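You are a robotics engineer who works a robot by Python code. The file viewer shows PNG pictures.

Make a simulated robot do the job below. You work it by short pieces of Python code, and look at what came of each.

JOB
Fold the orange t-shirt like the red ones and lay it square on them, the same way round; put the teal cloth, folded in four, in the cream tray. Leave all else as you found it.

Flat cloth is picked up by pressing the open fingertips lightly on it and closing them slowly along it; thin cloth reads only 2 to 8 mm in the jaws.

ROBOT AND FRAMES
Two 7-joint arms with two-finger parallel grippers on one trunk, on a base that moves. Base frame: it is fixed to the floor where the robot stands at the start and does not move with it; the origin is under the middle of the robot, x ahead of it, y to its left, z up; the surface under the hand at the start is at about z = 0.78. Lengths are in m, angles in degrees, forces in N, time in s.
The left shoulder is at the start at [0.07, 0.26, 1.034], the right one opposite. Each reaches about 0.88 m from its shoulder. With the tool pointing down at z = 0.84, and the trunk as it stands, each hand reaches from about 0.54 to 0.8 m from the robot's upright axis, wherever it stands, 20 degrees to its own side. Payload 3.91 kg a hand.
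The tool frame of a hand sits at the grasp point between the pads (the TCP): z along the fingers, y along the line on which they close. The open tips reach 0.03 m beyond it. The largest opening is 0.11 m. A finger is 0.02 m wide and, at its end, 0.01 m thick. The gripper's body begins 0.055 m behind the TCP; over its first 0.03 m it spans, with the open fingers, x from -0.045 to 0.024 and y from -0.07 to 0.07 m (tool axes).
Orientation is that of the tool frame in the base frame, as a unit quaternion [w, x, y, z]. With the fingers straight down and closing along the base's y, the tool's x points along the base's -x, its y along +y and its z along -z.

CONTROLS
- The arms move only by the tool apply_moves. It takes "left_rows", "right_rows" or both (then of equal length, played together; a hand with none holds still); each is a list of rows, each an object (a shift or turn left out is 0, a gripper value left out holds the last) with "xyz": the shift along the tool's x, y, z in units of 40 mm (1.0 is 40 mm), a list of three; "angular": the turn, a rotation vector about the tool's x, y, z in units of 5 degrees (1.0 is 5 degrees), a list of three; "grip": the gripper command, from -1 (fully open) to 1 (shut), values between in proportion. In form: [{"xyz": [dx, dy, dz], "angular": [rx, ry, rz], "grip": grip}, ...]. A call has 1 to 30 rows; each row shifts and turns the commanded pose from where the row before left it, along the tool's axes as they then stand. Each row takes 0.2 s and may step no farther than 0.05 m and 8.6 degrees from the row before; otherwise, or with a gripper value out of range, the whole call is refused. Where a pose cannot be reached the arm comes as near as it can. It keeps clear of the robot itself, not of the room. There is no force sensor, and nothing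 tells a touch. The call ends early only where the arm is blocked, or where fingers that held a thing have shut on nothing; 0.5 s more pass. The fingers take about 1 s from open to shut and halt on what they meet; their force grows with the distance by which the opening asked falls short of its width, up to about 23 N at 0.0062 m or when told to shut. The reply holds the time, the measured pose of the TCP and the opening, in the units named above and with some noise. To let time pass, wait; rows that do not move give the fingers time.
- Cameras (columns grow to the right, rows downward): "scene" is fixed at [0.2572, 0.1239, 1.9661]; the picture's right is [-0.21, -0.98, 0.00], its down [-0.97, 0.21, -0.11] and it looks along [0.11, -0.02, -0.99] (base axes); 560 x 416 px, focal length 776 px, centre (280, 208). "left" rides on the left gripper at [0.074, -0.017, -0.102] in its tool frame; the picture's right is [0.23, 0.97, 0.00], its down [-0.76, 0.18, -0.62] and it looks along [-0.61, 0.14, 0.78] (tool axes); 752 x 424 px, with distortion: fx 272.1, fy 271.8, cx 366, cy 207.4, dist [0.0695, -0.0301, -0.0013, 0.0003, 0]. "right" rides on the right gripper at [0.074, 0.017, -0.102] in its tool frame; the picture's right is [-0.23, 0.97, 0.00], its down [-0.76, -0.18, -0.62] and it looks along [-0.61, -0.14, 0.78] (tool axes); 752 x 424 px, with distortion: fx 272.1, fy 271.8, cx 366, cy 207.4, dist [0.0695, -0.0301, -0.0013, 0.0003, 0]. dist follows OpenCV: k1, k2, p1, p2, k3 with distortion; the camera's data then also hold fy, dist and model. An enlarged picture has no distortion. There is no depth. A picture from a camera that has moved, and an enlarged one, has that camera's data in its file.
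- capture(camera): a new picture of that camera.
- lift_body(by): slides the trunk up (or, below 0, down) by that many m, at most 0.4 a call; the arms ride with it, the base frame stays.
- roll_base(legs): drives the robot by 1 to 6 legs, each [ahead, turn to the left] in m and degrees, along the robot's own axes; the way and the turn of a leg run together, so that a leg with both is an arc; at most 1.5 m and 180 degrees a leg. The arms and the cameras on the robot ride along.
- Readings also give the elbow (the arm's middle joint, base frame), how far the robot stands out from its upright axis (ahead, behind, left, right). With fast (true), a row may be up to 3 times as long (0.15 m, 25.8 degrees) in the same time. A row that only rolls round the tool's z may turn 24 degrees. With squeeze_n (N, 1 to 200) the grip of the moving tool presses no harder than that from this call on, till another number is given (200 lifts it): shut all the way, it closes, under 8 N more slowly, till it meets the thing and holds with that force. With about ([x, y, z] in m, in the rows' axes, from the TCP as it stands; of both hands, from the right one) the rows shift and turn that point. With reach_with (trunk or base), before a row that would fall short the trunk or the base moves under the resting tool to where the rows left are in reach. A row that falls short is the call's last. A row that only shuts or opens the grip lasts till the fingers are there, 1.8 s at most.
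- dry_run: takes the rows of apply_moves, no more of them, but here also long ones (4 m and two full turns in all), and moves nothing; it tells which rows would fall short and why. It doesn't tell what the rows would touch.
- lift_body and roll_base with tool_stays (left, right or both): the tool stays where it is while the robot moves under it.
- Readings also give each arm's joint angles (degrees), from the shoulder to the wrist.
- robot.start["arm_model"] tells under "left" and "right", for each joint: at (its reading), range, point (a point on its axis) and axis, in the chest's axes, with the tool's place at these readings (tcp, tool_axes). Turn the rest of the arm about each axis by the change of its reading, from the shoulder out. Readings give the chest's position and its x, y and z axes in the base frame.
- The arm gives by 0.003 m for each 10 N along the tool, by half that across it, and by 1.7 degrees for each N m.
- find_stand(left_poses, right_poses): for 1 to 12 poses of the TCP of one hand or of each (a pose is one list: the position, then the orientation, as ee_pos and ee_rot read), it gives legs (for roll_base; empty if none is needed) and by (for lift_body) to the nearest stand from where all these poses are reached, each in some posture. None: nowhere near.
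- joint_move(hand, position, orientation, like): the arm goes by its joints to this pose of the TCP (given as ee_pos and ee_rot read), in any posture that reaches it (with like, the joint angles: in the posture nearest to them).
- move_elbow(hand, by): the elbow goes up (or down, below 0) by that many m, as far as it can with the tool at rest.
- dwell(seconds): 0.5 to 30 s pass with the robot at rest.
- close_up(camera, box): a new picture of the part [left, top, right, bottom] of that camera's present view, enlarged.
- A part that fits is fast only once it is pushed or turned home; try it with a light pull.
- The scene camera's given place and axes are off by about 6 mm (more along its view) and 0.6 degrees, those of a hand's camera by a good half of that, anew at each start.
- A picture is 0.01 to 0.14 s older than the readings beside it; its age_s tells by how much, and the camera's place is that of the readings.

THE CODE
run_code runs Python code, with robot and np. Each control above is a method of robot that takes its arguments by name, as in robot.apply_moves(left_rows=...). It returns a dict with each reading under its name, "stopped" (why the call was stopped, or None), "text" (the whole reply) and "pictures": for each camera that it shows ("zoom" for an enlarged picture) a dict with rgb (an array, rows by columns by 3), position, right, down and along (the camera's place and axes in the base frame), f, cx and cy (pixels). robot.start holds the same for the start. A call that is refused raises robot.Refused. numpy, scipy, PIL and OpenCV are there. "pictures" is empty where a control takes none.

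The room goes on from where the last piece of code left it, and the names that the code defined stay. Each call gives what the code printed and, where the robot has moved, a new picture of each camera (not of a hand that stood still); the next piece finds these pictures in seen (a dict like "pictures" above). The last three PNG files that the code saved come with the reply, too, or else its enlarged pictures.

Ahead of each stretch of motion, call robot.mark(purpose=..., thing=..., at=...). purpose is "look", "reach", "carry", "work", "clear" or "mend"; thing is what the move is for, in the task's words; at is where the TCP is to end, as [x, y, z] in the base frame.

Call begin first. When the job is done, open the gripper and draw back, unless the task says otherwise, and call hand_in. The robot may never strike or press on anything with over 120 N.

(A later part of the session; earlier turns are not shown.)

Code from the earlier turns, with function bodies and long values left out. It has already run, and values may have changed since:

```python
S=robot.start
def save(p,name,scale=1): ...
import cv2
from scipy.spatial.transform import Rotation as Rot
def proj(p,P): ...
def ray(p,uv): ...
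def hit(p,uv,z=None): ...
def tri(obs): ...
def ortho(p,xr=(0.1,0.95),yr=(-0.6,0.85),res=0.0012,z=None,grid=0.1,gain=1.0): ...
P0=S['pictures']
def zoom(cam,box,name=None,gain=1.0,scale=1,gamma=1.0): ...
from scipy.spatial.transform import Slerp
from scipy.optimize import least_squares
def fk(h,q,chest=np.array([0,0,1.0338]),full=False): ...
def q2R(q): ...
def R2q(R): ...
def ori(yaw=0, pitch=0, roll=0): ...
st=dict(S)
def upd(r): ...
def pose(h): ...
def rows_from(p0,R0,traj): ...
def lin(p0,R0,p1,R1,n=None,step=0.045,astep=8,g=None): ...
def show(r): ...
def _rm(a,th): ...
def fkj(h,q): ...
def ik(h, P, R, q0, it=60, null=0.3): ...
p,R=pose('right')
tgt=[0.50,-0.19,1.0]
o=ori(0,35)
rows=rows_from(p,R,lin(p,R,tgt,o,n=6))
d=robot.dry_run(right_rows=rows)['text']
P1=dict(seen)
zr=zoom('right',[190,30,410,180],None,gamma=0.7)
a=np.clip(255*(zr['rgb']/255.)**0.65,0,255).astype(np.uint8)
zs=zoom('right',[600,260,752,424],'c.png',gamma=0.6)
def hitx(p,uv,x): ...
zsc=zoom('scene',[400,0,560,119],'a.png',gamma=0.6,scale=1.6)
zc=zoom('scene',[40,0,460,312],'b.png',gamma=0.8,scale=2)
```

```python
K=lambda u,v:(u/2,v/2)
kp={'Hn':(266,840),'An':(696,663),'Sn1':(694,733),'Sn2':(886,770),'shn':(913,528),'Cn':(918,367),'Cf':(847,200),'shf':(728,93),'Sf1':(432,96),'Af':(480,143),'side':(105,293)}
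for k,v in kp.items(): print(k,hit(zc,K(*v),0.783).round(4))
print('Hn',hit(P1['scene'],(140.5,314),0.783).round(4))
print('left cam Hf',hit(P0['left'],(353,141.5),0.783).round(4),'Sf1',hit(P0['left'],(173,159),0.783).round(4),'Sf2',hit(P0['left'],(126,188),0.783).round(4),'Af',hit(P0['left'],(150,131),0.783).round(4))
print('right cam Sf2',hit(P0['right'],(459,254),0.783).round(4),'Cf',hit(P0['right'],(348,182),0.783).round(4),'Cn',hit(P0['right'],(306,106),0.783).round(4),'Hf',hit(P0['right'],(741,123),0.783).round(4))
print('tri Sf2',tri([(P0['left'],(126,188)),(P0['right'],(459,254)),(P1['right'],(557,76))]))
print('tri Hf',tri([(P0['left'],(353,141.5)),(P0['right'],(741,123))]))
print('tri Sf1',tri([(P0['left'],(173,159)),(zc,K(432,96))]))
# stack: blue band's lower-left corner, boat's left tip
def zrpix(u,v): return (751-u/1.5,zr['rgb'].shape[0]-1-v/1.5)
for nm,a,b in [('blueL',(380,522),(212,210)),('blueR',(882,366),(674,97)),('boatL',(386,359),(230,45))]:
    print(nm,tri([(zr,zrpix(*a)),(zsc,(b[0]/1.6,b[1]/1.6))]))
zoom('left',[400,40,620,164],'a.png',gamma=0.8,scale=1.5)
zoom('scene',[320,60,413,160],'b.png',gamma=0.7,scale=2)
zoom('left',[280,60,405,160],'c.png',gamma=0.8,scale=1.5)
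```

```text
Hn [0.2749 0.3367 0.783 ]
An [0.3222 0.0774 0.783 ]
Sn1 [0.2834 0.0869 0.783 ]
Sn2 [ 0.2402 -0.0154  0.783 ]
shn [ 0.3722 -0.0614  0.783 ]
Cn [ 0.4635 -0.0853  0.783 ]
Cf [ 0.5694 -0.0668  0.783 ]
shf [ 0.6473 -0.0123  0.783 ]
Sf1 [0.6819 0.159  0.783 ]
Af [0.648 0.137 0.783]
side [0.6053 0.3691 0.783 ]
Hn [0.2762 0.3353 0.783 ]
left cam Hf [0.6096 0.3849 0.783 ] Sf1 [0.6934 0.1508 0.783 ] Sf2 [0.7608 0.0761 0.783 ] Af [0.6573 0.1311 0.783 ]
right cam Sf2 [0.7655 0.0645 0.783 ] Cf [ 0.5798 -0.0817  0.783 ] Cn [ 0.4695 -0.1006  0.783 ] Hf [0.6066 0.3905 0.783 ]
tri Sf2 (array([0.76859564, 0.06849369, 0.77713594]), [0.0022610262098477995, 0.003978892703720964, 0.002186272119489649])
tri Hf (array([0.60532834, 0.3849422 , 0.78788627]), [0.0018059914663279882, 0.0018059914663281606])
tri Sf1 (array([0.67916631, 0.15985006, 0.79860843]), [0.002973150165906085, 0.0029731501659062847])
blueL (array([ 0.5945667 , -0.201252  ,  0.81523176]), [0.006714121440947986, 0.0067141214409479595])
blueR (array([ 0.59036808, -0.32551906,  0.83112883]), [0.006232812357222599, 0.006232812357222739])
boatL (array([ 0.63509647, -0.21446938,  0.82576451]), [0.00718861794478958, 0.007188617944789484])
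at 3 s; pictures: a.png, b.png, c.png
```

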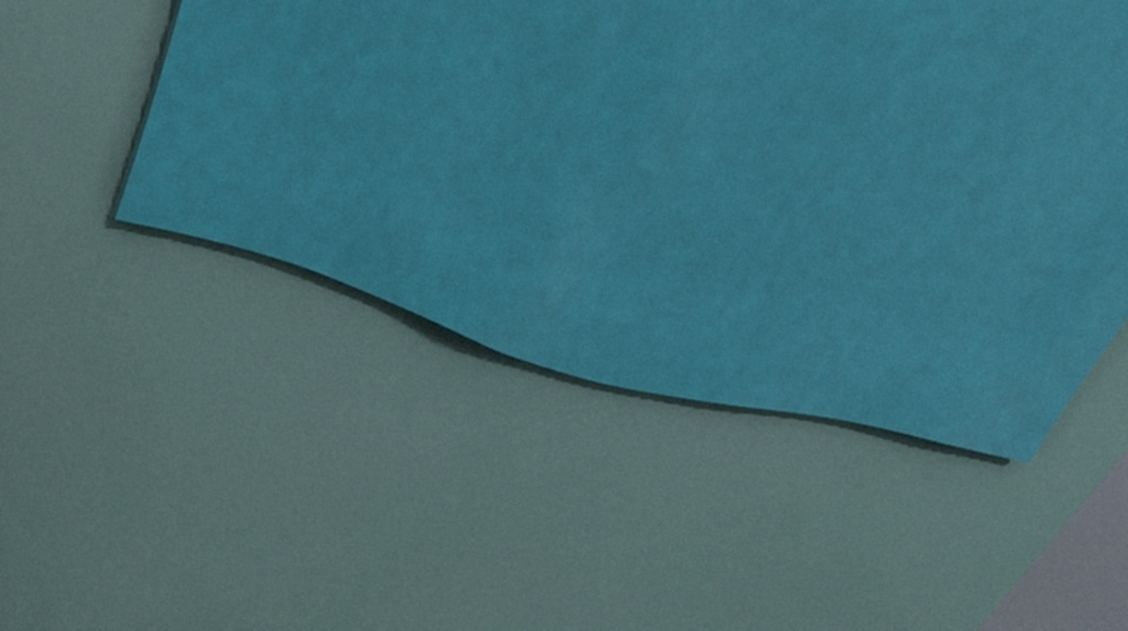

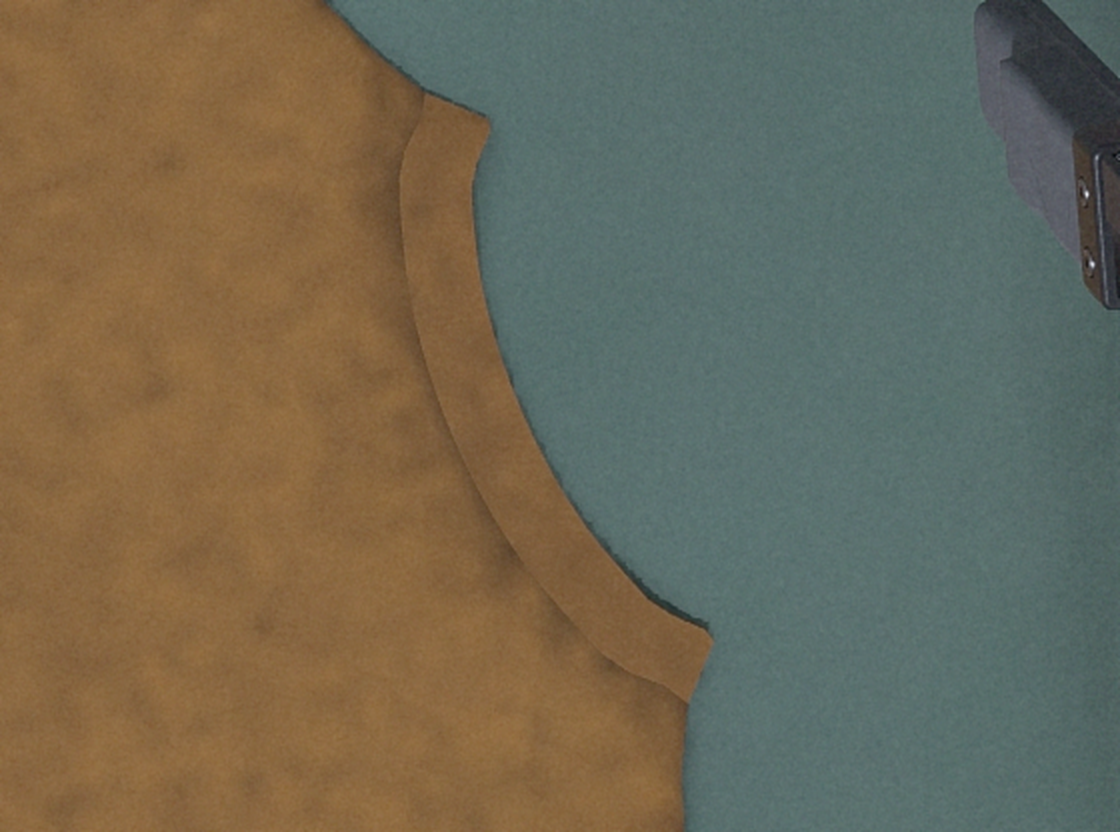

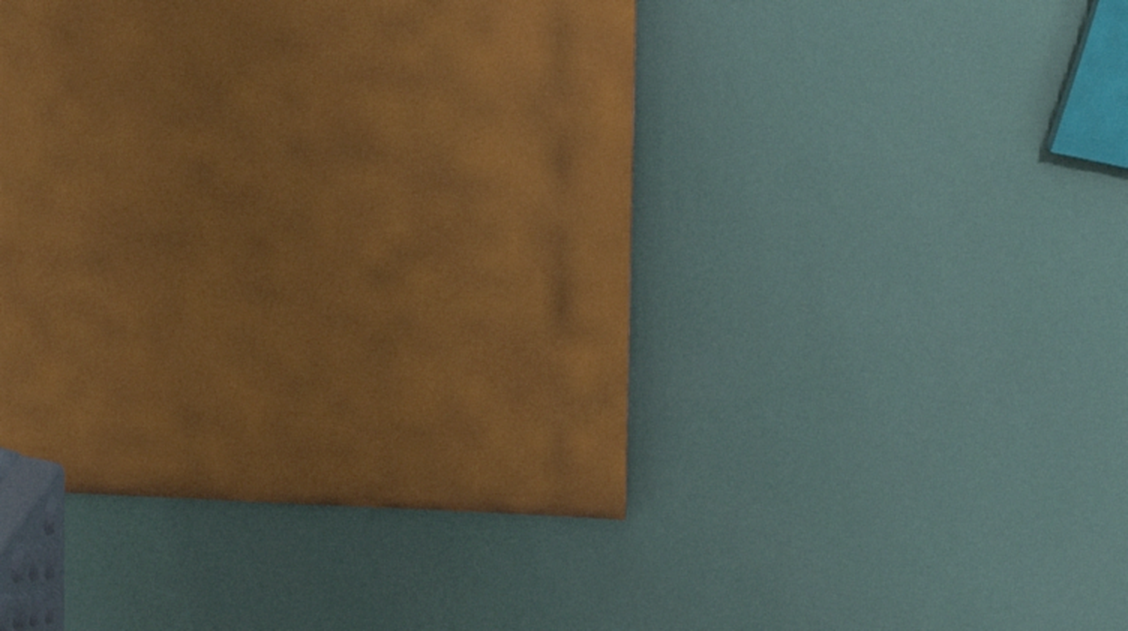

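```python
def to_chest(P,R,base,cz):
    Rb=Rot.from_euler('z',base[2],degrees=True)
    return Rb.inv().apply(np.array(P)-np.array([base[0],base[1],cz])),Rb.inv()*R
def from_chest(pts,base,cz):
    return Rot.from_euler('z',base[2],degrees=True).apply(pts)+np.array([base[0],base[1],cz])
def shelf_clear(pts):
    el,wr=pts[3],pts[5];c=9
    for t in np.linspace(0,1,8):
        p=el+(wr-el)*t;dx=0.565-p[0];dz=1.18-p[2]
        d=np.hypot(max(dx,0),max(dz,0)) if (dx>0 or dz>0) else max(dx,dz)
        c=min(c,d-0.058)
    return c
def follow(h,traj,q0,base,cz,null=0.1,it=14):
    q=np.array(q0,float);out=[]
    for T in traj:
        P,R=to_chest(T[0],T[1],base,cz)
        q,e,mg,pts=ik(h,P,R,q,it=it,null=null);w=from_chest(pts,base,cz)
        out.append((q,e,mg,shelf_clear(w),w))
    return out
def summ(o): return 'err %.3f mg %3.0f shelf %.3f'%(max(x[1] for x in o),min(x[2] for x in o),min(x[3] for x in o))
OFF=np.array([0.007,-0.009,0])
O0=np.array([0.445,0.358,0]);AZ=9.6
ea=np.array([np.sin(np.radians(AZ)),-np.cos(np.radians(AZ)),0]);eb=np.array([np.cos(np.radians(AZ)),np.sin(np.radians(AZ)),0]);ez=np.array([0,0,1.])
def ab(P):d=np.array(P)-O0;return round(float(d@ea),4),round(float(d@eb),4)
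def W(a,b,z):return O0+a*ea+b*eb+z*ez
for k,v in kp.items(): print(k,ab(hit(zc,K(*v),0.783)+OFF))
print('Hf',ab([0.608,0.386,0]),'Sf2',ab([0.765,0.07,0]))
def arc(a,b0,b1,hh,yaw,n=8): return [(W(a,(b0+b1)/2-(b1-b0)/2*np.cos(t),0.81+hh*np.sin(t)),ori(yaw),None) for t in np.linspace(0,np.pi,n)]
for base in [(0,0,0),(0,0,15),(0,0,25),(-0.1,0,15),(-0.03,0.1,9)]:
  for cz in (1.03,1.15,1.25,1.33):
    s=''
    for h,tr in [('left',arc(0.02,-0.14,-0.03,0.05,-80)),('right',arc(0.33,-0.22,0.04,0.12,-80)),('left',arc(0.02,0.14,0.03,0.05,-80)),('right',arc(0.33,0.22,-0.04,0.10,-80))]:
        q0=[110,30,-120,90,-50,50,30] if h=='left' else [110,30,-120,90,-50,50,-60]
        P,R=to_chest(tr[0][0],tr[0][1],base,cz);q0=ik(h,P,R,q0)[0]
        s+=' | '+summ(follow(h,tr,q0,base,cz))
    print(base,cz,s)
```

```text
Hn (0.0026, -0.1659)
An (0.2663, -0.1625)
Sn1 (0.2504, -0.1991)
Sn2 (0.3441, -0.2588)
shn (0.4114, -0.1363)
Cn (0.4502, -0.0502)
Cf (0.4496, 0.0572)
shf (0.4089, 0.1431)
Sf1 (0.2458, 0.2058)
Af (0.2618, 0.1687)
side (0.0259, 0.1653)
Hf (-0.0004, 0.1654) Sf2 (0.3373, 0.2675)
(0, 0, 0) 1.03  | err 0.038 mg   0 shelf 0.160 | err 0.000 mg  10 shelf 0.053 | err 0.000 mg   8 shelf 0.065 | err 0.060 mg   0 shelf 0.002
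(0, 0, 0) 1.15  | err 0.002 mg   0 shelf 0.150 | err 0.000 mg  11 shelf 0.040 | err 0.000 mg  11 shelf 0.055 | err 0.068 mg   0 shelf -0.010
(0, 0, 0) 1.25  | err 0.000 mg  12 shelf 0.148 | err 0.000 mg   9 shelf 0.036 | err 0.000 mg  14 shelf 0.050 | err 0.088 mg   0 shelf -0.018
(0, 0, 0) 1.33  | err 0.000 mg  15 shelf 0.151 | err 0.000 mg   2 shelf 0.039 | err 0.000 mg  16 shelf 0.048 | err 0.155 mg   0 shelf -0.024
(0, 0, 15) 1.03  | err 0.000 mg   6 shelf 0.160 | err 0.004 mg   0 shelf 0.022 | err 0.000 mg  11 shelf 0.069 | err 0.019 mg   0 shelf -0.014
(0, 0, 15) 1.15  | err 0.000 mg  12 shelf 0.158 | err 0.000 mg   2 shelf -0.003 | err 0.000 mg  11 shelf 0.062 | err 0.031 mg   0 shelf -0.039
(0, 0, 15) 1.25  | err 0.000 mg  15 shelf 0.157 | err 0.000 mg  13 shelf -0.007 | err 0.000 mg  12 shelf 0.058 | err 0.128 mg   0 shelf -0.010
(0, 0, 15) 1.33  | err 0.000 mg  16 shelf 0.158 | err 0.000 mg  11 shelf -0.001 | err 0.012 mg   0 shelf 0.051 | err 0.079 mg   0 shelf -0.047
(0, 0, 25) 1.03  | err 0.000 mg  16 shelf 0.160 | err 0.040 mg   0 shelf -0.017 | err 0.000 mg   2 shelf 0.071 | err 0.000 mg  10 shelf -0.035
(0, 0, 25) 1.15  | err 0.000 mg  17 shelf 0.160 | err 0.020 mg   0 shelf -0.042 | err 0.002 mg   0 shelf 0.067 | err 0.000 mg  12 shelf -0.056
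(0, 0, 25) 1.25  | err 0.000 mg  16 shelf 0.160 | err 0.000 mg   4 shelf -0.044 | err 0.036 mg   0 shelf 0.064 | err 0.000 mg   7 shelf -0.067
(0, 0, 25) 1.33  | err 0.000 mg  16 shelf 0.160 | err 0.000 mg  11 shelf -0.041 | err 0.064 mg   0 shelf 0.063 | err 0.027 mg   0 shelf -0.068
(-0.1, 0, 15) 1.03  | err 0.000 mg  14 shelf 0.160 | err 0.000 mg  11 shelf 0.055 | err 0.075 mg   0 shelf 0.079 | err 0.117 mg   0 shelf 0.016
(-0.1, 0, 15) 1.15  | err 0.000 mg  15 shelf 0.160 | err 0.000 mg  17 shelf 0.050 | err 0.065 mg   0 shelf 0.076 | err 0.129 mg   0 shelf 0.006
(-0.1, 0, 15) 1.25  | err 0.000 mg  16 shelf 0.160 | err 0.000 mg  15 shelf 0.046 | err 0.088 mg   0 shelf 0.075 | err 0.151 mg   0 shelf -0.010
(-0.1, 0, 15) 1.33  | err 0.000 mg  16 shelf 0.160 | err 0.000 mg  11 shelf 0.047 | err 0.114 mg   0 shelf 0.073 | err 0.171 mg   0 shelf 0.005
(-0.03, 0.1, 9) 1.03  | err 0.000 mg   7 shelf 0.157 | err 0.125 mg   0 shelf 0.048 | err 0.000 mg  11 shelf 0.067 | err 0.051 mg   0 shelf -0.007
(-0.03, 0.1, 9) 1.15  | err 0.000 mg  13 shelf 0.145 | err 0.003 mg   0 shelf 0.028 | err 0.000 mg  12 shelf 0.059 | err 0.051 mg   0 shelf -0.025
(-0.03, 0.1, 9) 1.25  | err 0.000 mg  15 shelf 0.144 | err 0.000 mg   8 shelf 0.023 | err 0.000 mg  11 shelf 0.056 | err 0.069 mg   0 shelf -0.028
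(-0.03, 0.1, 9) 1.33  | err 0.000 mg  15 shelf 0.150 | err 0.000 mg  12 shelf 0.027 | err 0.005 mg   0 shelf 0.051 | err 0.102 mg   0 shelf -0.021
at 3 s; pictures: none, as the robot has not moved
```

```python
def lean(yaw,az,t):
    # tool turned by yaw, then fingers leaned by t degrees toward azimuth az
    ax=np.array([np.sin(np.radians(az)),-np.cos(np.radians(az)),0])
    return Rot.from_rotvec(ax*np.radians(t))*ori(yaw)
print(lean(0,0,30).apply([0,0,1]))
base=(0,0,0)
for cz in (1.1,1.17,1.23):
  for yaw in (10,-170):
    for t in (20,30,40,50):
        tr=[(W(0.32,0.09+0.14*np.cos(x),0.78+0.1*np.sin(x))-0.03*lean(yaw,10,t).apply([0,0,1]),lean(yaw,10,t),None) for x in np.linspace(0,np.pi,8)]
        P,R=to_chest(tr[0][0],tr[0][1],base,cz);q0=ik('right',P,R,[110,30,-120,90,-50,50,-150 if yaw>0 else 0])[0]
        o=follow('right',tr,q0,base,cz);print(cz,yaw,t,summ(o),o[0][0].round(),o[-1][0].round())
pl,Rl=pose('left');pr,Rr=pose('right')
TL=lin(pl,Rl,[0.47,0.37,0.98],ori(-12),n=2)+lin([0.47,0.37,0.98],ori(-12),[0.40,0.345,0.91],ori(-60),n=6)
TR=lin(pr,Rr,[0.38,-0.06,0.92],ori(-50),n=8)
print(robot.dry_run(left_rows=rows_from(pl,Rl,TL),right_rows=rows_from(pr,Rr,TR))['text'])
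for h,T in(('left',TL),('right',TR)):
    o=follow(h,T,st[h+'_joint angles'],base,1.033);print(h,summ(o),o[-1][0].round(),[round(x[3],3) for x in o])
```

```text
[ 0.5        0.        -0.8660254]
1.1 10 20 err 0.078 mg   0 shelf 0.021 [ 107.  -23. -147.   61.  -32.   16. -172.] [ 110.  -13. -121.  112.  -58.  -13. -158.]
1.1 10 30 err 0.059 mg   0 shelf 0.038 [ 107.  -23. -147.   66.  -33.    4. -172.] [ 107.  -16. -121.  117.  -66.  -26. -148.]
1.1 10 40 err 0.043 mg   0 shelf 0.055 [ 106.  -23. -147.   69.  -34.   -9. -172.] [ 106.  -23. -124.  120.  -76.  -36. -133.]
1.1 10 50 err 0.031 mg   0 shelf 0.073 [ 103.  -23. -147.   71.  -36.  -22. -172.] [ 101.  -23. -127.  120.  -84.  -46. -127.]
1.1 -170 20 err 0.021 mg   0 shelf 0.022 [  98.  -23. -147.   40.  -36.   28.  -15.] [ 104.  -10. -114.  111.  -67.  -15.   19.]
1.1 -170 30 err 0.000 mg   6 shelf 0.056 [ 82. -17. -85.  29. -60. -26. -63.] [ 104.  -14. -118.  116.  -71.  -27.   31.]
1.1 -170 40 err 0.000 mg   1 shelf 0.069 [ 77.  -9. -83.  51. -54. -42. -59.] [ 105.  -22. -124.  120.  -77.  -37.   46.]
1.1 -170 50 err 0.026 mg   0 shelf 0.072 [ 73.  -4. -86.  63. -41. -52. -63.] [ 101.  -23. -127.  120.  -84.  -46.   53.]
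1.17 10 20 err 0.093 mg   0 shelf 0.014 [ 100.  -23. -147.   60.  -33.   10. -172.] [  98.  -13. -125.  106.  -59.  -21. -162.]
1.17 10 30 err 0.076 mg   0 shelf 0.032 [  99.  -23. -147.   63.  -34.   -2. -172.] [  95.  -16. -125.  110.  -68.  -34. -153.]
1.17 10 40 err 0.062 mg   0 shelf 0.048 [  97.  -23. -147.   66.  -36.  -15. -172.] [  92.  -22. -129.  112.  -78.  -45. -138.]
1.17 10 50 err 0.052 mg   0 shelf 0.064 [  95.  -23. -147.   68.  -38.  -28. -172.] [  88.  -23. -133.  110.  -84.  -55. -131.]
1.17 -170 20 err 0.029 mg   0 shelf 0.011 [  89.  -23. -147.   34.  -36.   23.  -19.] [  92.   -9. -116.  105.  -68.  -24.   14.]
1.17 -170 30 err 0.000 mg   5 shelf 0.057 [ 69. -17. -63.  26. -45. -44. -91.] [  91.  -13. -120.  109.  -73.  -36.   25.]
1.17 -170 40 err 0.000 mg   2 shelf 0.065 [ 69. -10. -82.  45. -41. -43. -72.] [  91.  -21. -127.  112.  -80.  -46.   41.]
1.17 -170 50 err 0.000 mg  11 shelf 0.131 [ 66.  -5. -89.  56. -26. -50. -75.] [  37.    7.  -74.  114.  -51. -100.  -62.]
1.23 10 20 err 0.111 mg   0 shelf 0.011 [  94.  -23. -147.   58.  -34.    4. -172.] [  89.  -13. -128.   99.  -57.  -26. -168.]
1.23 10 30 err 0.095 mg   0 shelf 0.030 [  92.  -23. -147.   61.  -36.   -7. -172.] [  85.  -15. -127.  102.  -65.  -41. -161.]
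1.23 10 40 err 0.083 mg   0 shelf 0.046 [  90.  -23. -147.   63.  -37.  -19. -172.] [  80.  -18. -129.  103.  -76.  -53. -149.]
1.23 10 50 err 0.075 mg   0 shelf 0.063 [  87.  -23. -147.   64.  -39.  -32. -172.] [  77.  -23. -137.  100.  -84.  -62. -135.]
1.23 -170 20 err 0.039 mg   0 shelf 0.009 [  81.  -23. -147.   28.  -35.   20.  -23.] [  81.   -8. -116.   98.  -69.  -32.    6.]
1.23 -170 30 err 0.000 mg   2 shelf 0.067 [  60.  -21.  -46.   19.  -18.  -48. -125.] [ 20.   0. -49. 105. -44. -96. -97.]
1.23 -170 40 err 0.000 mg  10 shelf 0.098 [ 62. -13. -81.  35. -29. -40. -85.] [ 33.   7. -71. 106. -50. -92. -67.]
1.23 -170 50 err 0.000 mg  15 shelf 0.131 [ 60.  -8. -90.  45. -14. -45. -85.] [  50.    7. -100.  106.  -40.  -92.  -47.]
every row is in reach
left err 0.000 mg   4 shelf 0.009 [ 135.   52. -121.  131.  -78.   24.  104.] [np.float64(0.009), np.float64(0.037), np.float64(0.051), np.float64(0.065), np.float64(0.08), np.float64(0.095), np.float64(0.11), np.float64(0.125)]
right err 0.000 mg  12 shelf 0.121 [ 128.   10. -104.  124.  -62.   27. -103.] [np.float64(0.121), np.float64(0.124), np.float64(0.126), np.float64(0.128), np.float64(0.13), np.float64(0.132), np.float64(0.132), np.float64(0.131)]
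at 3 s; pictures: scene
```

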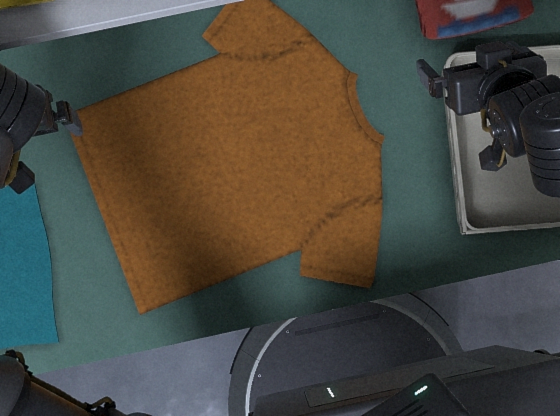

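```python
def G(w): return float(np.clip(1-2*w/0.11,-1,1))
def withg(T,w0,w1):
    n=len(T);return [(p,R,G(w0+(w1-w0)*(i+1)/n)) for i,(p,R,_) in enumerate(T)]
CMD={}
def go(L=None,R=None,check=True,quiet=False,use_cmd=True,**kw):
    a={}
    for h,T in(('left',L),('right',R)):
        if T is not None:
            p,Ro=cur(h) if use_cmd else pose(h)
            a[h+'_rows']=rows_from(p,Ro,T)
    if check:
        d=robot.dry_run(**a)['text']
        if 'short' in d: print('DRY:',d);raise RuntimeError('not in reach')
    r=upd(robot.apply_moves(**a,**kw))
    for h,T in(('left',L),('right',R)):
        if T is not None:
            CMD[h]=(np.array(T[-1][0],float),T[-1][1])
            if r['stopped']: CMD.pop(h)
            p,Ro=pose(h);print(h,'pos',p,'err mm',((p-T[-1][0])*1000).round(1),'deg',round(np.degrees((Ro.inv()*T[-1][1]).magnitude()),1),'w',r[h+'_gripper_width'])
    if r['stopped']:print('STOPPED',r['stopped'],r['text'])
    if not quiet:
        for h in('left','right'):print('  ',h,'q',r[h+'_joint angles'],'elb',r[h+'_elbow'])
        print('   base',r['robot x, y, heading'],'chest',r['chest position'],'t',r['t'])
    return r
def cur(h): return CMD[h] if h in CMD else pose(h)
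robot.mark(purpose='reach',thing='orange t-shirt, near hem corner and near sleeve',at=W(0.315,-0.22,0.81).tolist())
r=go(withg(TL,0.11,0.06),withg(TR,0.11,0.06))
PA=r['pictures']
r=upd(robot.lift_body(by=0.19,tool_stays='both'));show(r);CMD.clear()
```

```text
left pos [0.3996 0.3449 0.9101] err mm [-0.4 -0.1  0.1] deg 0.3 w 0.0603
right pos [ 0.3794 -0.0599  0.9205] err mm [-0.6  0.1  0.5] deg 0.3 w 0.0598
   left q [142.3, 48.6, -132.0, 131.2, -69.4, 24.2, 104.5] elb [0.25, 0.529, 1.233]
   right q [134.1, 7.9, -111.6, 124.6, -52.7, 28.0, -102.8] elb [0.35, -0.283, 1.289]
   base [0.0003, 0.0005, 0.0] chest [0.0002, 0.0005, 1.0337] t 4.6
None | t 8.0
left [0.4005, 0.3449, 0.909] [0.001, 0.499, 0.866, 0.002] w 0.0603 q [113.3, 47.3, -138.2, 127.8, -56.3, -5.3, 102.3] elb [0.329, 0.524, 1.307]
right [0.3796, -0.0603, 0.9199] [-0.003, 0.42, 0.907, -0.002] w 0.0598 q [110.5, -0.2, -125.3, 122.6, -49.7, 0.5, -104.0] elb [0.431, -0.233, 1.337]
base [0.0003, 0.0005, 0.0] chest [0.0003, 0.0002, 1.2213]
at 8 s; pictures: scene, right, left
```

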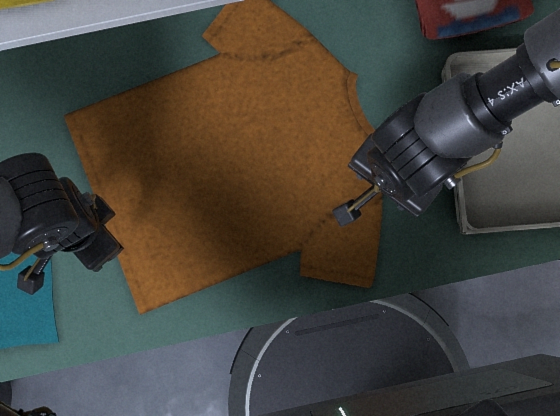

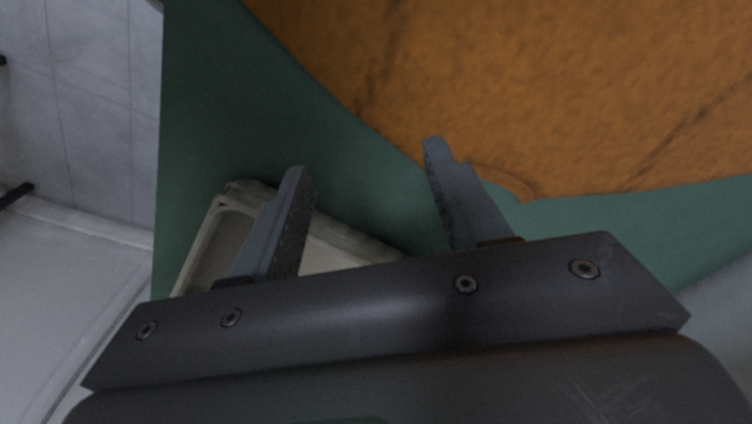

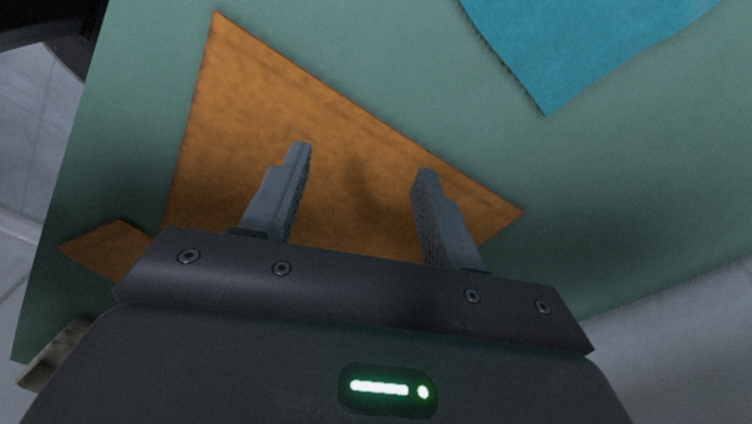

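```python
P2=dict(seen)
def corner(p,uv,win=5):
    g=cv2.cvtColor(np.ascontiguousarray(p['rgb']),cv2.COLOR_RGB2LAB)[...,1].astype(np.float32)
    g=cv2.GaussianBlur(g,(0,0),0.7)
    c=np.array([[uv]],np.float32);cv2.cornerSubPix(g,c,(win,win),(-1,-1),(3,40,0.01));return c[0,0].astype(float)
for nm,a,b in [('Hf',(353,141),(524,212)),('teal',(419,85),(546,116))]:
    a2,b2=corner(P0['left'],a),corner(P2['left'],b);print(nm,a2,b2,tri([(P0['left'],a2),(P2['left'],b2)]))
Hn_l=corner(P2['left'],(215,11));print('Hn',Hn_l,hit(P2['left'],Hn_l,0.783),'Sn1',hit(P2['left'],(119,219),0.783),'Sn2',hit(P2['left'],(59,247),0.783))
for nm,uv in dict(Hn=(140.5,314),Hf=(65,116)).items():
    c=corner(P2['scene'],uv,4);print(nm,c,hit(P2['scene'],c,0.783))
print('Cf',tri([(P0['right'],(348,182)),(P2['right'],(524,203))]))
save(ortho(P2['left'],xr=(0.15,0.8),yr=(-0.1,0.6),res=0.0008,z=0.783,grid=0.05,gain=1.2),'a.png')
save(ortho(P2['scene'],xr=(0.15,0.8),yr=(-0.1,0.6),res=0.0008,z=0.783,grid=0.05,gain=1.4),'b.png')
for null in (0,0.02,0.1):
  for h,T,q0 in(('left',TL,S['left_joint angles']),('right',TR,[145.8, 24.4, -123.0, 130.1, -59.9, 0.1, -169.8])):
    o=follow(h,T,q0,(0,0,0),1.033,null=null);print(null,h,o[-1][0].round())
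```

```text
Hf [351.32180786 141.70822144] [524.86535645 212.65254211] (array([0.61373525, 0.38077237, 0.77425772]), [0.002549378666030521, 0.002549378666030386])
teal [419.0246582   84.11120605] [545.59857178 116.28122711] (array([0.52428825, 0.44504785, 0.77329069]), [0.002934081560308217, 0.002934081560308208])
Hn [213.00410461   8.96910572] [0.2849209 0.321483  0.783    ] Sn1 [0.29225849 0.07663157 0.783     ] Sn2 [ 0.25494206 -0.01715309  0.783     ]
Hn [139.87469482 314.03967285] [0.27629554 0.33626187 0.783     ]
Hf [ 63.45598984 114.89602661] [0.60261398 0.39469172 0.783     ]
Cf (array([ 0.58132085, -0.08037468,  0.7814947 ]), [0.0017265285038427225, 0.001726528503842734])
0 left [ 145.   47. -136.  131.  -66.   25.  104.]
0 right [ 134.    8. -112.  124.  -53.   28. -103.]
0.02 left [ 139.   50. -126.  131.  -74.   24.  104.]
0.02 right [ 130.    9. -107.  124.  -59.   27. -103.]
0.1 left [ 135.   52. -121.  131.  -78.   24.  104.]
0.1 right [ 128.   10. -104.  124.  -62.   27. -103.]
at 8 s; pictures: a.png, b.png
```

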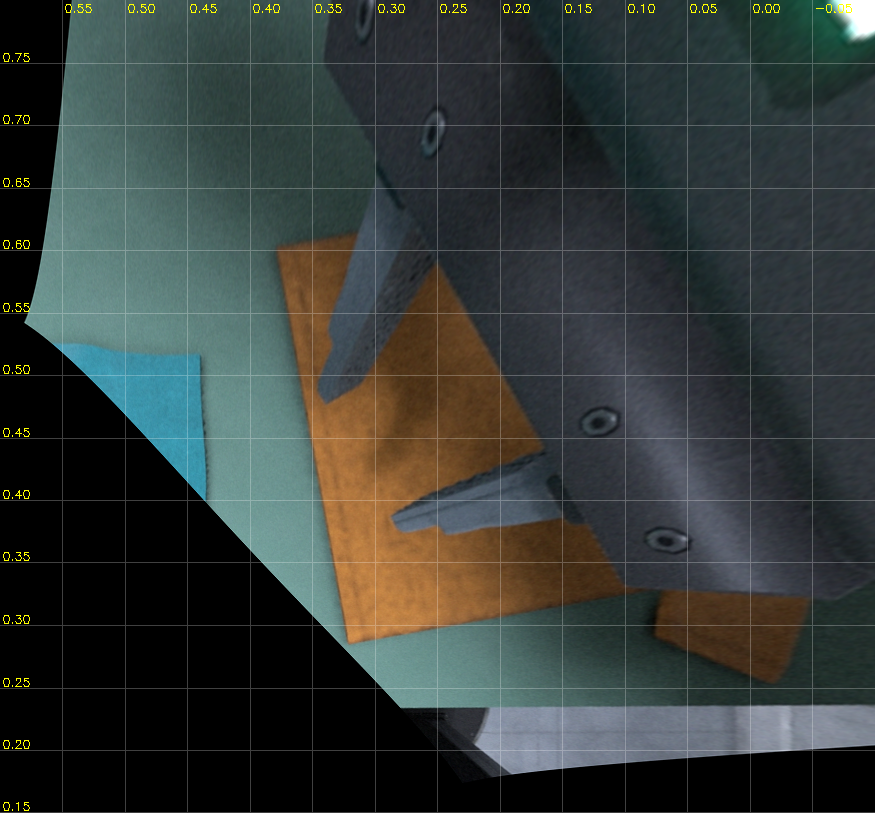

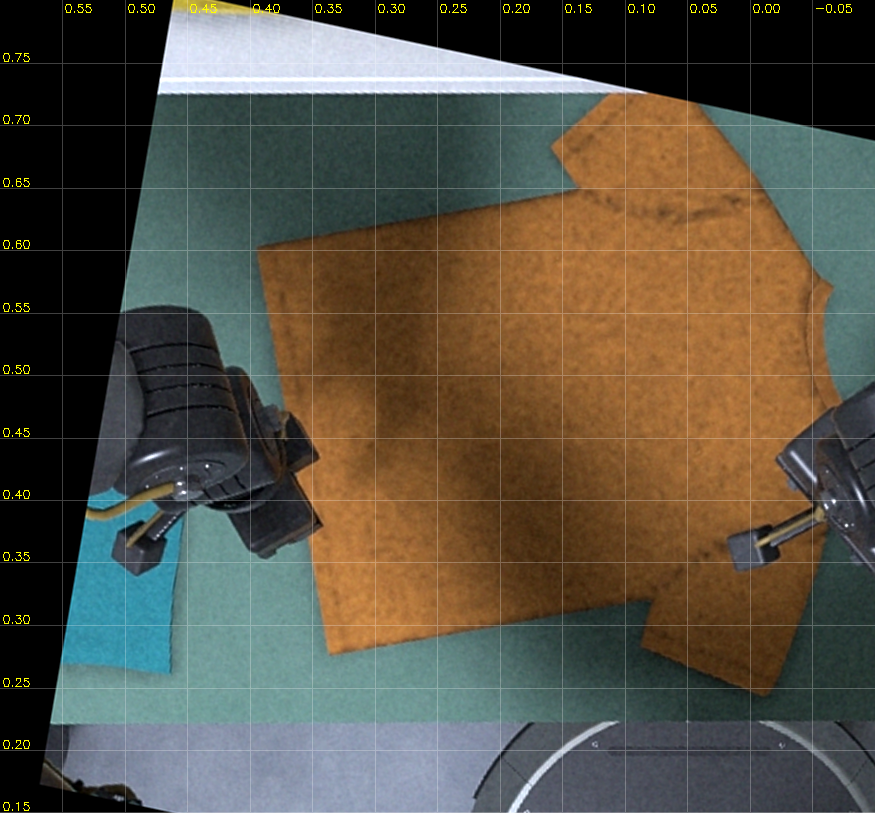

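```python
OFF=np.array([0.007,-0.013,0]);O0=np.array([0.446,0.353,0]);AZ=10.0
ea=np.array([np.sin(np.radians(AZ)),-np.cos(np.radians(AZ)),0]);eb=np.array([np.cos(np.radians(AZ)),np.sin(np.radians(AZ)),0])
def emu(h,T):
    b=st['robot x, y, heading'];o=follow(h,T,st[h+'_joint angles'],b,st['chest position'][2],null=0.0)
    print('emu',h,summ(o),'end q',o[-1][0].round(),'elb',o[-1][4][3].round(3));return o
YA=AZ-90
tl=W(0.022,-0.142,0.838);tr_=W(0.315,-0.218,0.838)
TL=withg(lin(*cur('left'),tl,ori(YA),n=5),0.06,0.036);TR=withg(lin(*cur('right'),tr_,ori(YA),n=5),0.06,0.036)
emu('left',TL);emu('right',TR)
r=go(TL,TR)
```

```text
emu left err 0.000 mg   6 shelf 0.140 end q [  98.   41. -140.  138.  -52.  -28.   95.] elb [0.367 0.496 1.237]
emu right err 0.000 mg   5 shelf 0.073 end q [  97.  -18. -126.  121.  -53.  -12.  -58.] elb [ 0.423 -0.122  1.246]
left pos [0.3091 0.3061 0.8387] err mm [-0.9 -0.6  0.7] deg 0.1 w 0.0357
right pos [0.2857 0.0049 0.8379] err mm [-0.3 -0.  -0.1] deg 0.5 w 0.0359
   left q [89.0, 46.9, -125.8, 138.8, -64.4, -27.2, 95.8] elb [0.347, 0.519, 1.201]
   right q [89.2, -13.5, -118.4, 120.3, -66.0, -14.7, -58.9] elb [0.431, -0.145, 1.204]
   base [0.0003, 0.0005, 0.0] chest [0.0002, 0.0001, 1.2236] t 9.4
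at 9 s; pictures: scene, right, left
```

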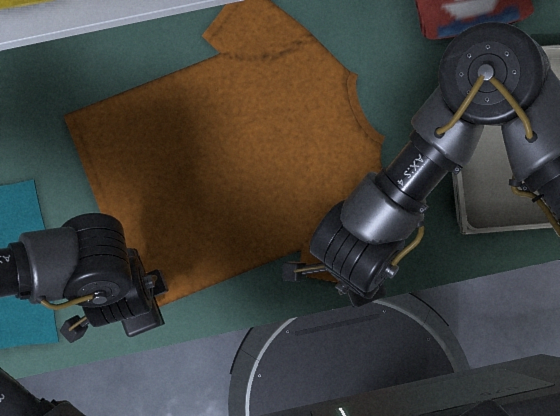

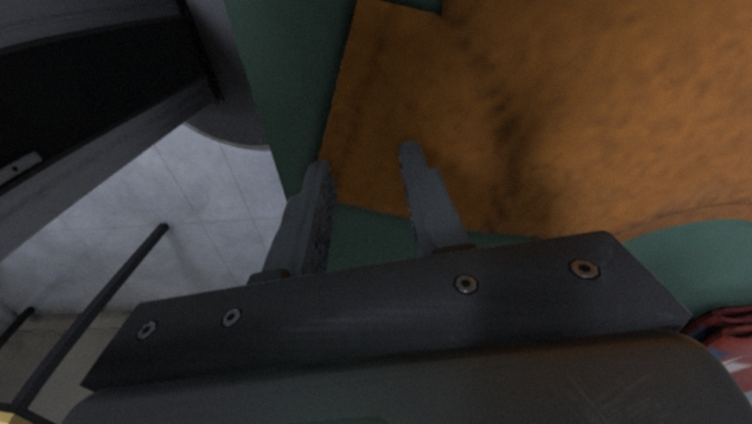

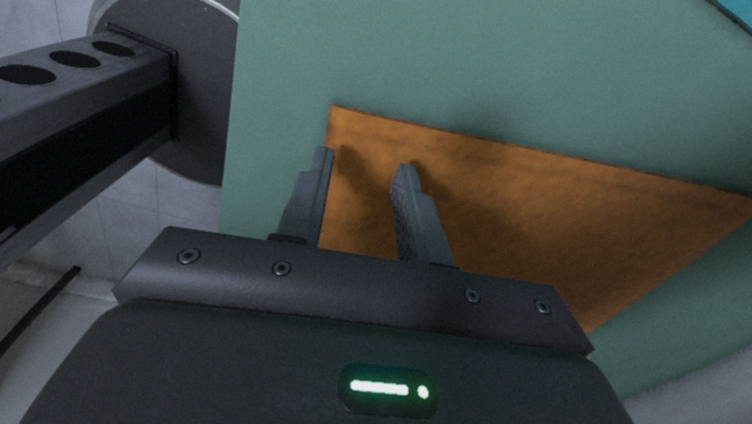

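```python
P3=dict(seen)
obs=[]
def add(nm,cam,p,uv,ref=True,win=4):
    uv=corner(p,uv,win) if ref else np.array(uv,float);obs.append((nm,cam,p,uv))
add('Hf','left',P0['left'],(353,141));add('Hf','left',P2['left'],(524,212));add('Hf','right',P0['right'],(741,123),False);add('Hf','scene',P2['scene'],(65,116))
add('Hn','left',P2['left'],(215,11));add('Hn','left',P3['left'],(332,104));add('Hn','scene',P2['scene'],(140.5,314))
add('Sn1','left',P2['left'],(119,219));add('Sn1','scene',zc,K(694,733),False)
add('Sn2','left',P2['left'],(59,247));add('Sn2','scene',zc,K(886,770),False)
add('An','right',P3['right'],(442,15));add('An','scene',zc,K(696,663),False)
add('Sf1','left',P0['left'],(173,159));add('Sf1','scene',zc,K(432,96),False)
add('Sf2','left',P0['left'],(126,188));add('Sf2','right',P0['right'],(459,254),False);add('Sf2','right',P1['right'],(557,76))
add('Cf','right',P0['right'],(348,182));add('Cf','right',P2['right'],(524,203));add('Cf','scene',zc,K(847,200),False)
add('Cn','right',P0['right'],(306,106));add('Cn','scene',zc,K(918,367),False)
add('T1','left',P0['left'],(419,85));add('T1','left',P2['left'],(546,116));add('T1','scene',P3['scene'],(33,179))
names=sorted({o[0] for o in obs})
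def corr(p,c):
    B=np.array([p['right'],p['down'],p['along']],float).T
    B2=B@Rot.from_rotvec(c[:3]).as_matrix();q=dict(p);q['right'],q['down'],q['along']=B2.T;q['position']=np.array(p['position'])+B@c[3:];return q
cams=['scene','left','right']
def BA(zfix=None):
    names=sorted({o[0] for o in obs})
    def res(x):
        C={c:x[6*i:6*i+6] for i,c in enumerate(cams)};z=x[18];r=[]
        for nm,cam,p,uv in obs:
            i=names.index(nm);X=np.r_[x[19+2*i:21+2*i],z]
            r+=list((proj(corr(p,C[cam]),X)-uv)/(1.0 if cam=='scene' else 1.2))
        r+=list(C['scene'][:3]/np.radians(0.6))+list(C['scene'][3:]/0.007)
        for c in('left','right'):r+=list(C[c][:3]/np.radians(0.35))+list(C[c][3:]/0.003)
        r.append((z-0.783)/0.01 if zfix is None else (z-zfix)/0.0005)
        return np.array(r)
    x0=np.r_[np.zeros(18),0.783,np.concatenate([next(hit(o[2],o[3])[:2] for o in obs if o[0]==n) for n in names])]
    s=least_squares(res,x0,loss='soft_l1');x=s.x
    cov=np.linalg.inv(s.jac.T@s.jac);print('z',x[18],'+-',np.sqrt(cov[18,18]),'rms',np.sqrt(np.mean(s.fun**2)))
    C={c:x[6*i:6*i+6] for i,c in enumerate(cams)}
    for c in cams:print(c,np.degrees(C[c][:3]).round(2),(C[c][3:]*1000).round(1))
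    pts={n:np.r_[x[19+2*i:21+2*i],x[18]] for i,n in enumerate(names)}
    for n in names:print(n,pts[n].round(4),ab(pts[n]))
    return C,pts
CAL,PTS=BA()
```

```text
z 0.7824596602209045 +- 0.0032560722868338124 rms 0.6430697010889307
scene [ 0.31  0.39 -0.18] [ 2.4 -1.6 -3.4]
left [ 0.03 -0.21 -0.08] [ 3.1 -0.9 -7.8]
right [ 0.05 -0.35  0.12] [ 4.  -1.2  3.7]
An [0.3276 0.0652 0.7825] (0.2629, -0.1666)
Cf [ 0.5765 -0.0796  0.7825] (0.4487, 0.0534)
Cn [ 0.471  -0.0984  0.7825] (0.4489, -0.0538)
Hf [0.6069 0.3842 0.7825] (-0.0027, 0.1639)
Hn [0.2808 0.325  0.7825] (-0.0011, -0.1675)
Sf1 [0.6892 0.1474 0.7825] (0.2447, 0.2038)
Sf2 [0.7624 0.0657 0.7825] (0.3379, 0.2617)
Sn1 [0.2877 0.0741 0.7825] (0.2472, -0.2043)
Sn2 [ 0.2464 -0.0282  0.7825] (0.3407, -0.2627)
T1 [0.5178 0.4472 0.7825] (-0.0803, 0.0871)
at 9 s; pictures: none, as the robot has not moved
```

```python
def cp(p,cam): return corr(p,CAL[cam])
def goto(L=None,R=None,n=1,**kw):
    a={}
    for k,h,T in(('L','left',L),('R','right',R)):
        if T is not None:
            p,Ro=cur(h);a[k]=lin(p,Ro,T[0],T[1] if T[1] is not None else Ro,n=n,g=G(T[2]) if len(T)>2 else None)
    return go(**a,**kw)
r=goto((W(0.021,-0.143,0.8145),None),(W(0.315,-0.221,0.8145),None),n=2,quiet=True)
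r=goto((W(0.021,-0.143,0.8115),None),(W(0.315,-0.221,0.8115),None),n=1,quiet=True)
zoom('left',[290,90,450,200],'a.png',gamma=0.7);zoom('right',[280,100,440,210],'b.png',gamma=0.6)
```

```text
left pos [0.3083 0.3072 0.8158] err mm [-0.5 -0.3  1.3] deg 0.2 w 0.0357
right pos [0.2831 0.0042 0.8138] err mm [ 0.  -0.2 -0.7] deg 0.5 w 0.0357
left pos [0.3079 0.3077 0.8131] err mm [-0.9  0.2  1.6] deg 0.1 w 0.0357
right pos [0.2834 0.0046 0.8126] err mm [0.3 0.2 1.1] deg 0.5 w 0.0359
at 11 s; pictures: scene, right, left, a.png, b.png
```

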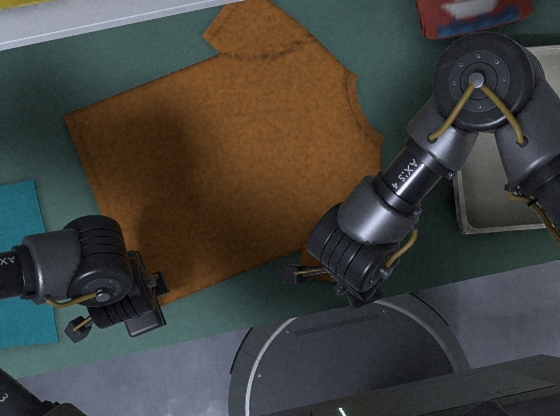

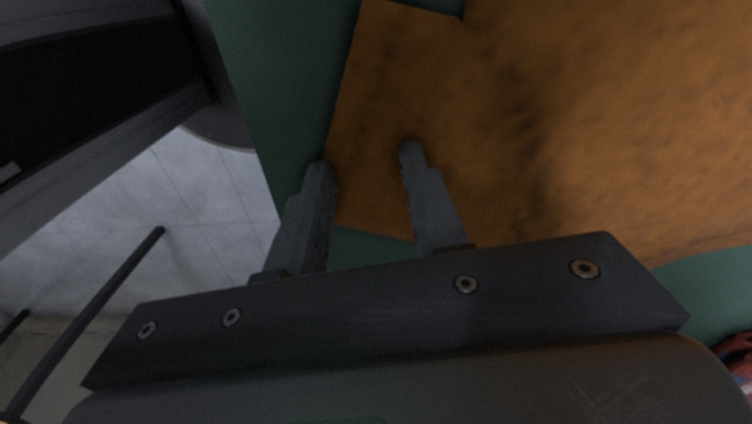

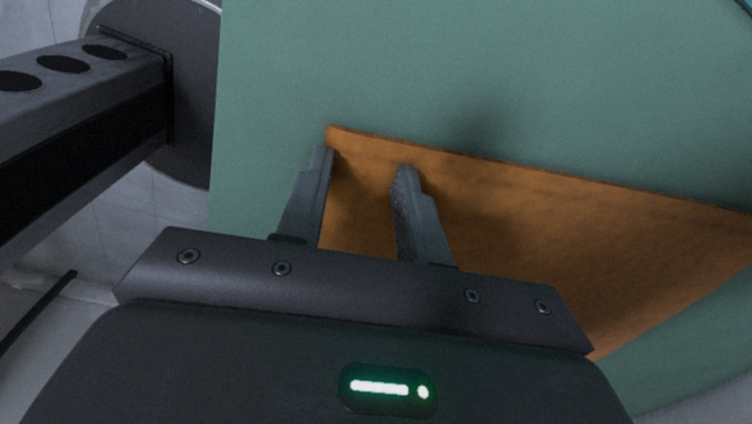

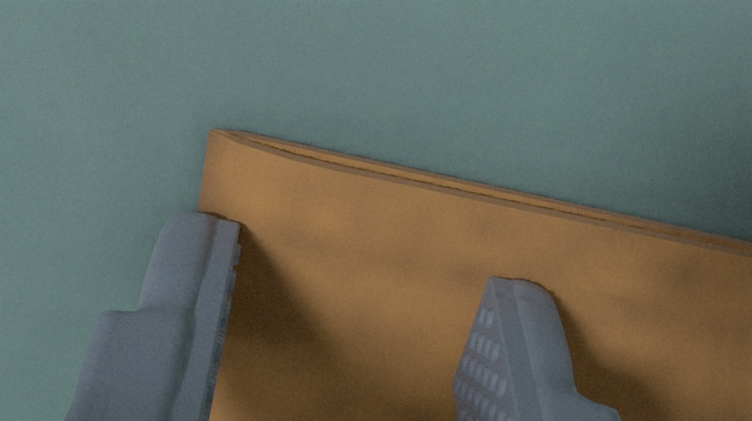

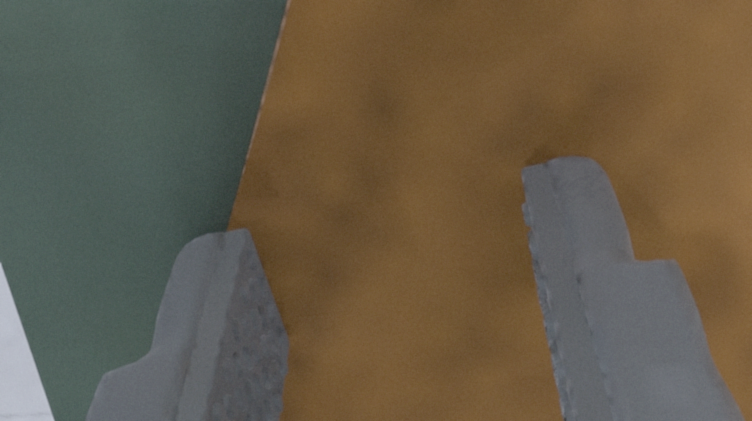

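```python
def pinch(h,dirv,w0,z,n=6,frac=1.0,wend=0.004):
    p,Ro=cur(h);p=p.copy();p[2]=z;T=[(p.copy(),Ro,G(w0))]
    for i in range(1,n+1):
        w=w0*(1-i/n);sh=(w0-max(w,wend))/2*frac
        T.append((p+dirv*sh,Ro,G(w)))
    T.append((T[-1][0],Ro,1.0))
    return T
robot.mark(purpose='work',thing='orange t-shirt: pinch the near side',at=W(0.315,-0.205,0.81).tolist())
r=go(pinch('left',eb,0.036,0.8103),pinch('right',eb,0.036,0.8103),quiet=True)
zoom('left',[290,90,450,200],'a.png',gamma=0.7);zoom('right',[280,100,440,210],'b.png',gamma=0.6)
```

```text
left pos [0.322  0.3096 0.8124] err mm [-2.6 -0.7  2.1] deg 0.1 w 0.0038
right pos [0.297  0.0072 0.8125] err mm [-1.8  0.   2.2] deg 0.3 w 0.0021
at 13 s; pictures: scene, right, left, a.png, b.png
```

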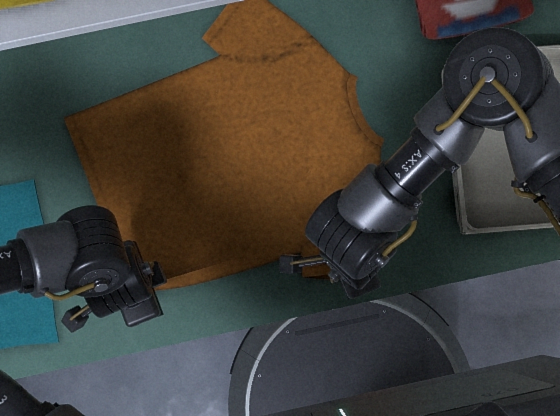

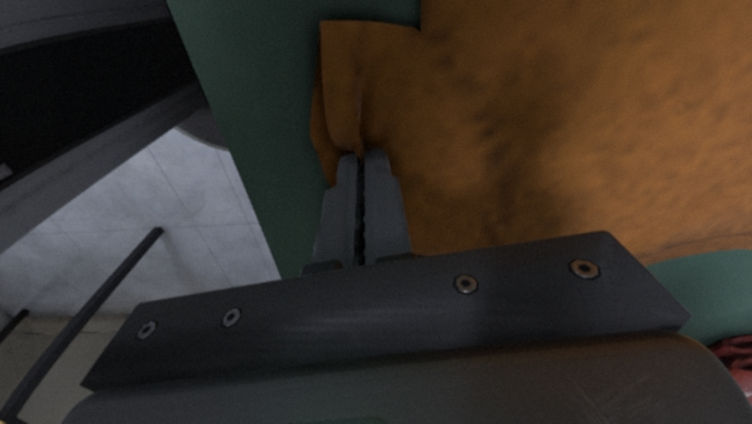

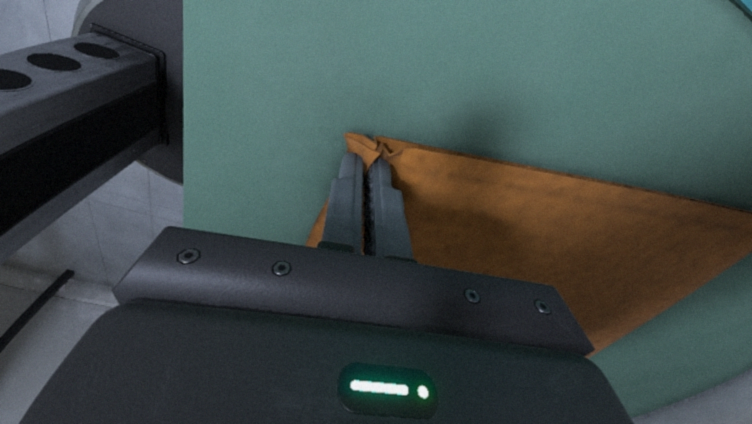

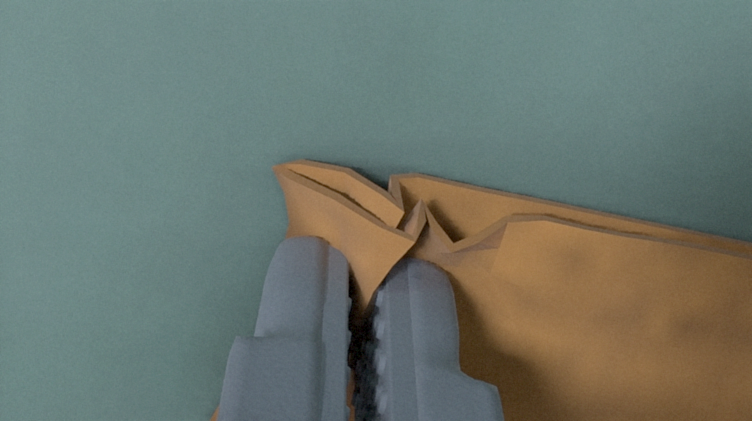

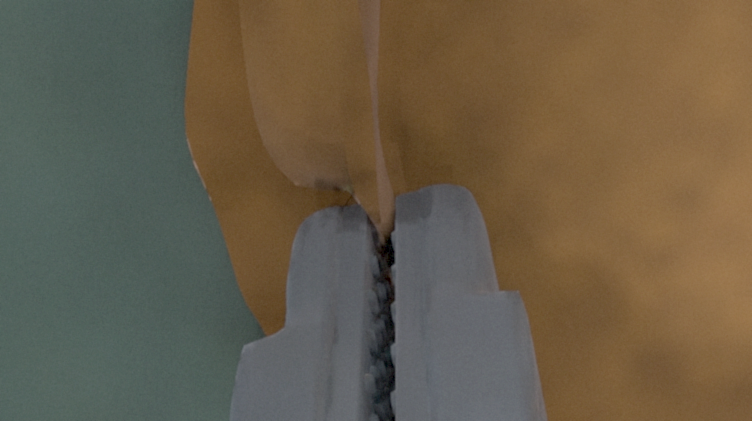

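```python
def foldarc(h,p1,hh,t0,t1,n,p0=None,R1=None,R0=None):
    p,Ro=cur(h);p0=p if p0 is None else p0;R0=Ro if R0 is None else R0;R1=R0 if R1 is None else R1
    sl=Slerp([0,1],Rot.concatenate([R0,R1]));T=[]
    for t in np.linspace(t0,t1,n+1)[1:]:
        s=(1-np.cos(np.pi*t))/2;T.append((p0+(p1-p0)*s+ez*hh*np.sin(np.pi*t),sl(min(1,t)),None))
    return T
L0=cur('left')[0].copy();R0_=cur('right')[0].copy();L0[2]=R0_[2]=0.812
L1=W(0.021,-0.052,0.820);R1_=W(0.315,0.026,0.820)
TL=foldarc('left',L1,0.032,0,0.8,10,p0=L0);TR=foldarc('right',R1_,0.095,0,0.8,10,p0=R0_)
emu('left',TL);o=emu('right',TR);print([x[4][3].round(2).tolist() for x in o])
if min(x[3] for x in o)>0.02:
    robot.mark(purpose='work',thing='orange t-shirt: fold the near side in',at=R1_.tolist())
    r=go(TL,TR)
```

```text
emu left err 0.000 mg  10 shelf 0.148 end q [  91.   48. -122.  123.  -63.  -16.   81.] elb [0.344 0.524 1.214]
emu right err 0.000 mg  12 shelf 0.040 end q [  95.  -11. -118.   77.  -63.   11. -101.] elb [ 0.437 -0.162  1.239]
[[0.44, -0.16, 1.2], [0.44, -0.16, 1.22], [0.44, -0.17, 1.24], [0.44, -0.18, 1.25], [0.44, -0.19, 1.26], [0.44, -0.19, 1.27], [0.44, -0.19, 1.27], [0.44, -0.18, 1.26], [0.44, -0.17, 1.25], [0.44, -0.16, 1.24]]
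left pos [0.3906 0.322  0.8395] err mm [-0.8 -0.   1.5] deg 0.0 w 0.0038
right pos [0.5046 0.0441 0.8765] err mm [0.  0.6 1.4] deg 0.4 w 0.0021
   left q [91.9, 47.9, -122.6, 123.6, -62.6, -15.5, 81.5] elb [0.344, 0.523, 1.216]
   right q [94.5, -10.6, -116.9, 77.0, -63.7, 10.0, -101.1] elb [0.437, -0.163, 1.238]
   base [0.0003, 0.0005, 0.0] chest [0.0001, 0.0002, 1.2229] t 16.1
at 16 s; pictures: scene, right, left
```

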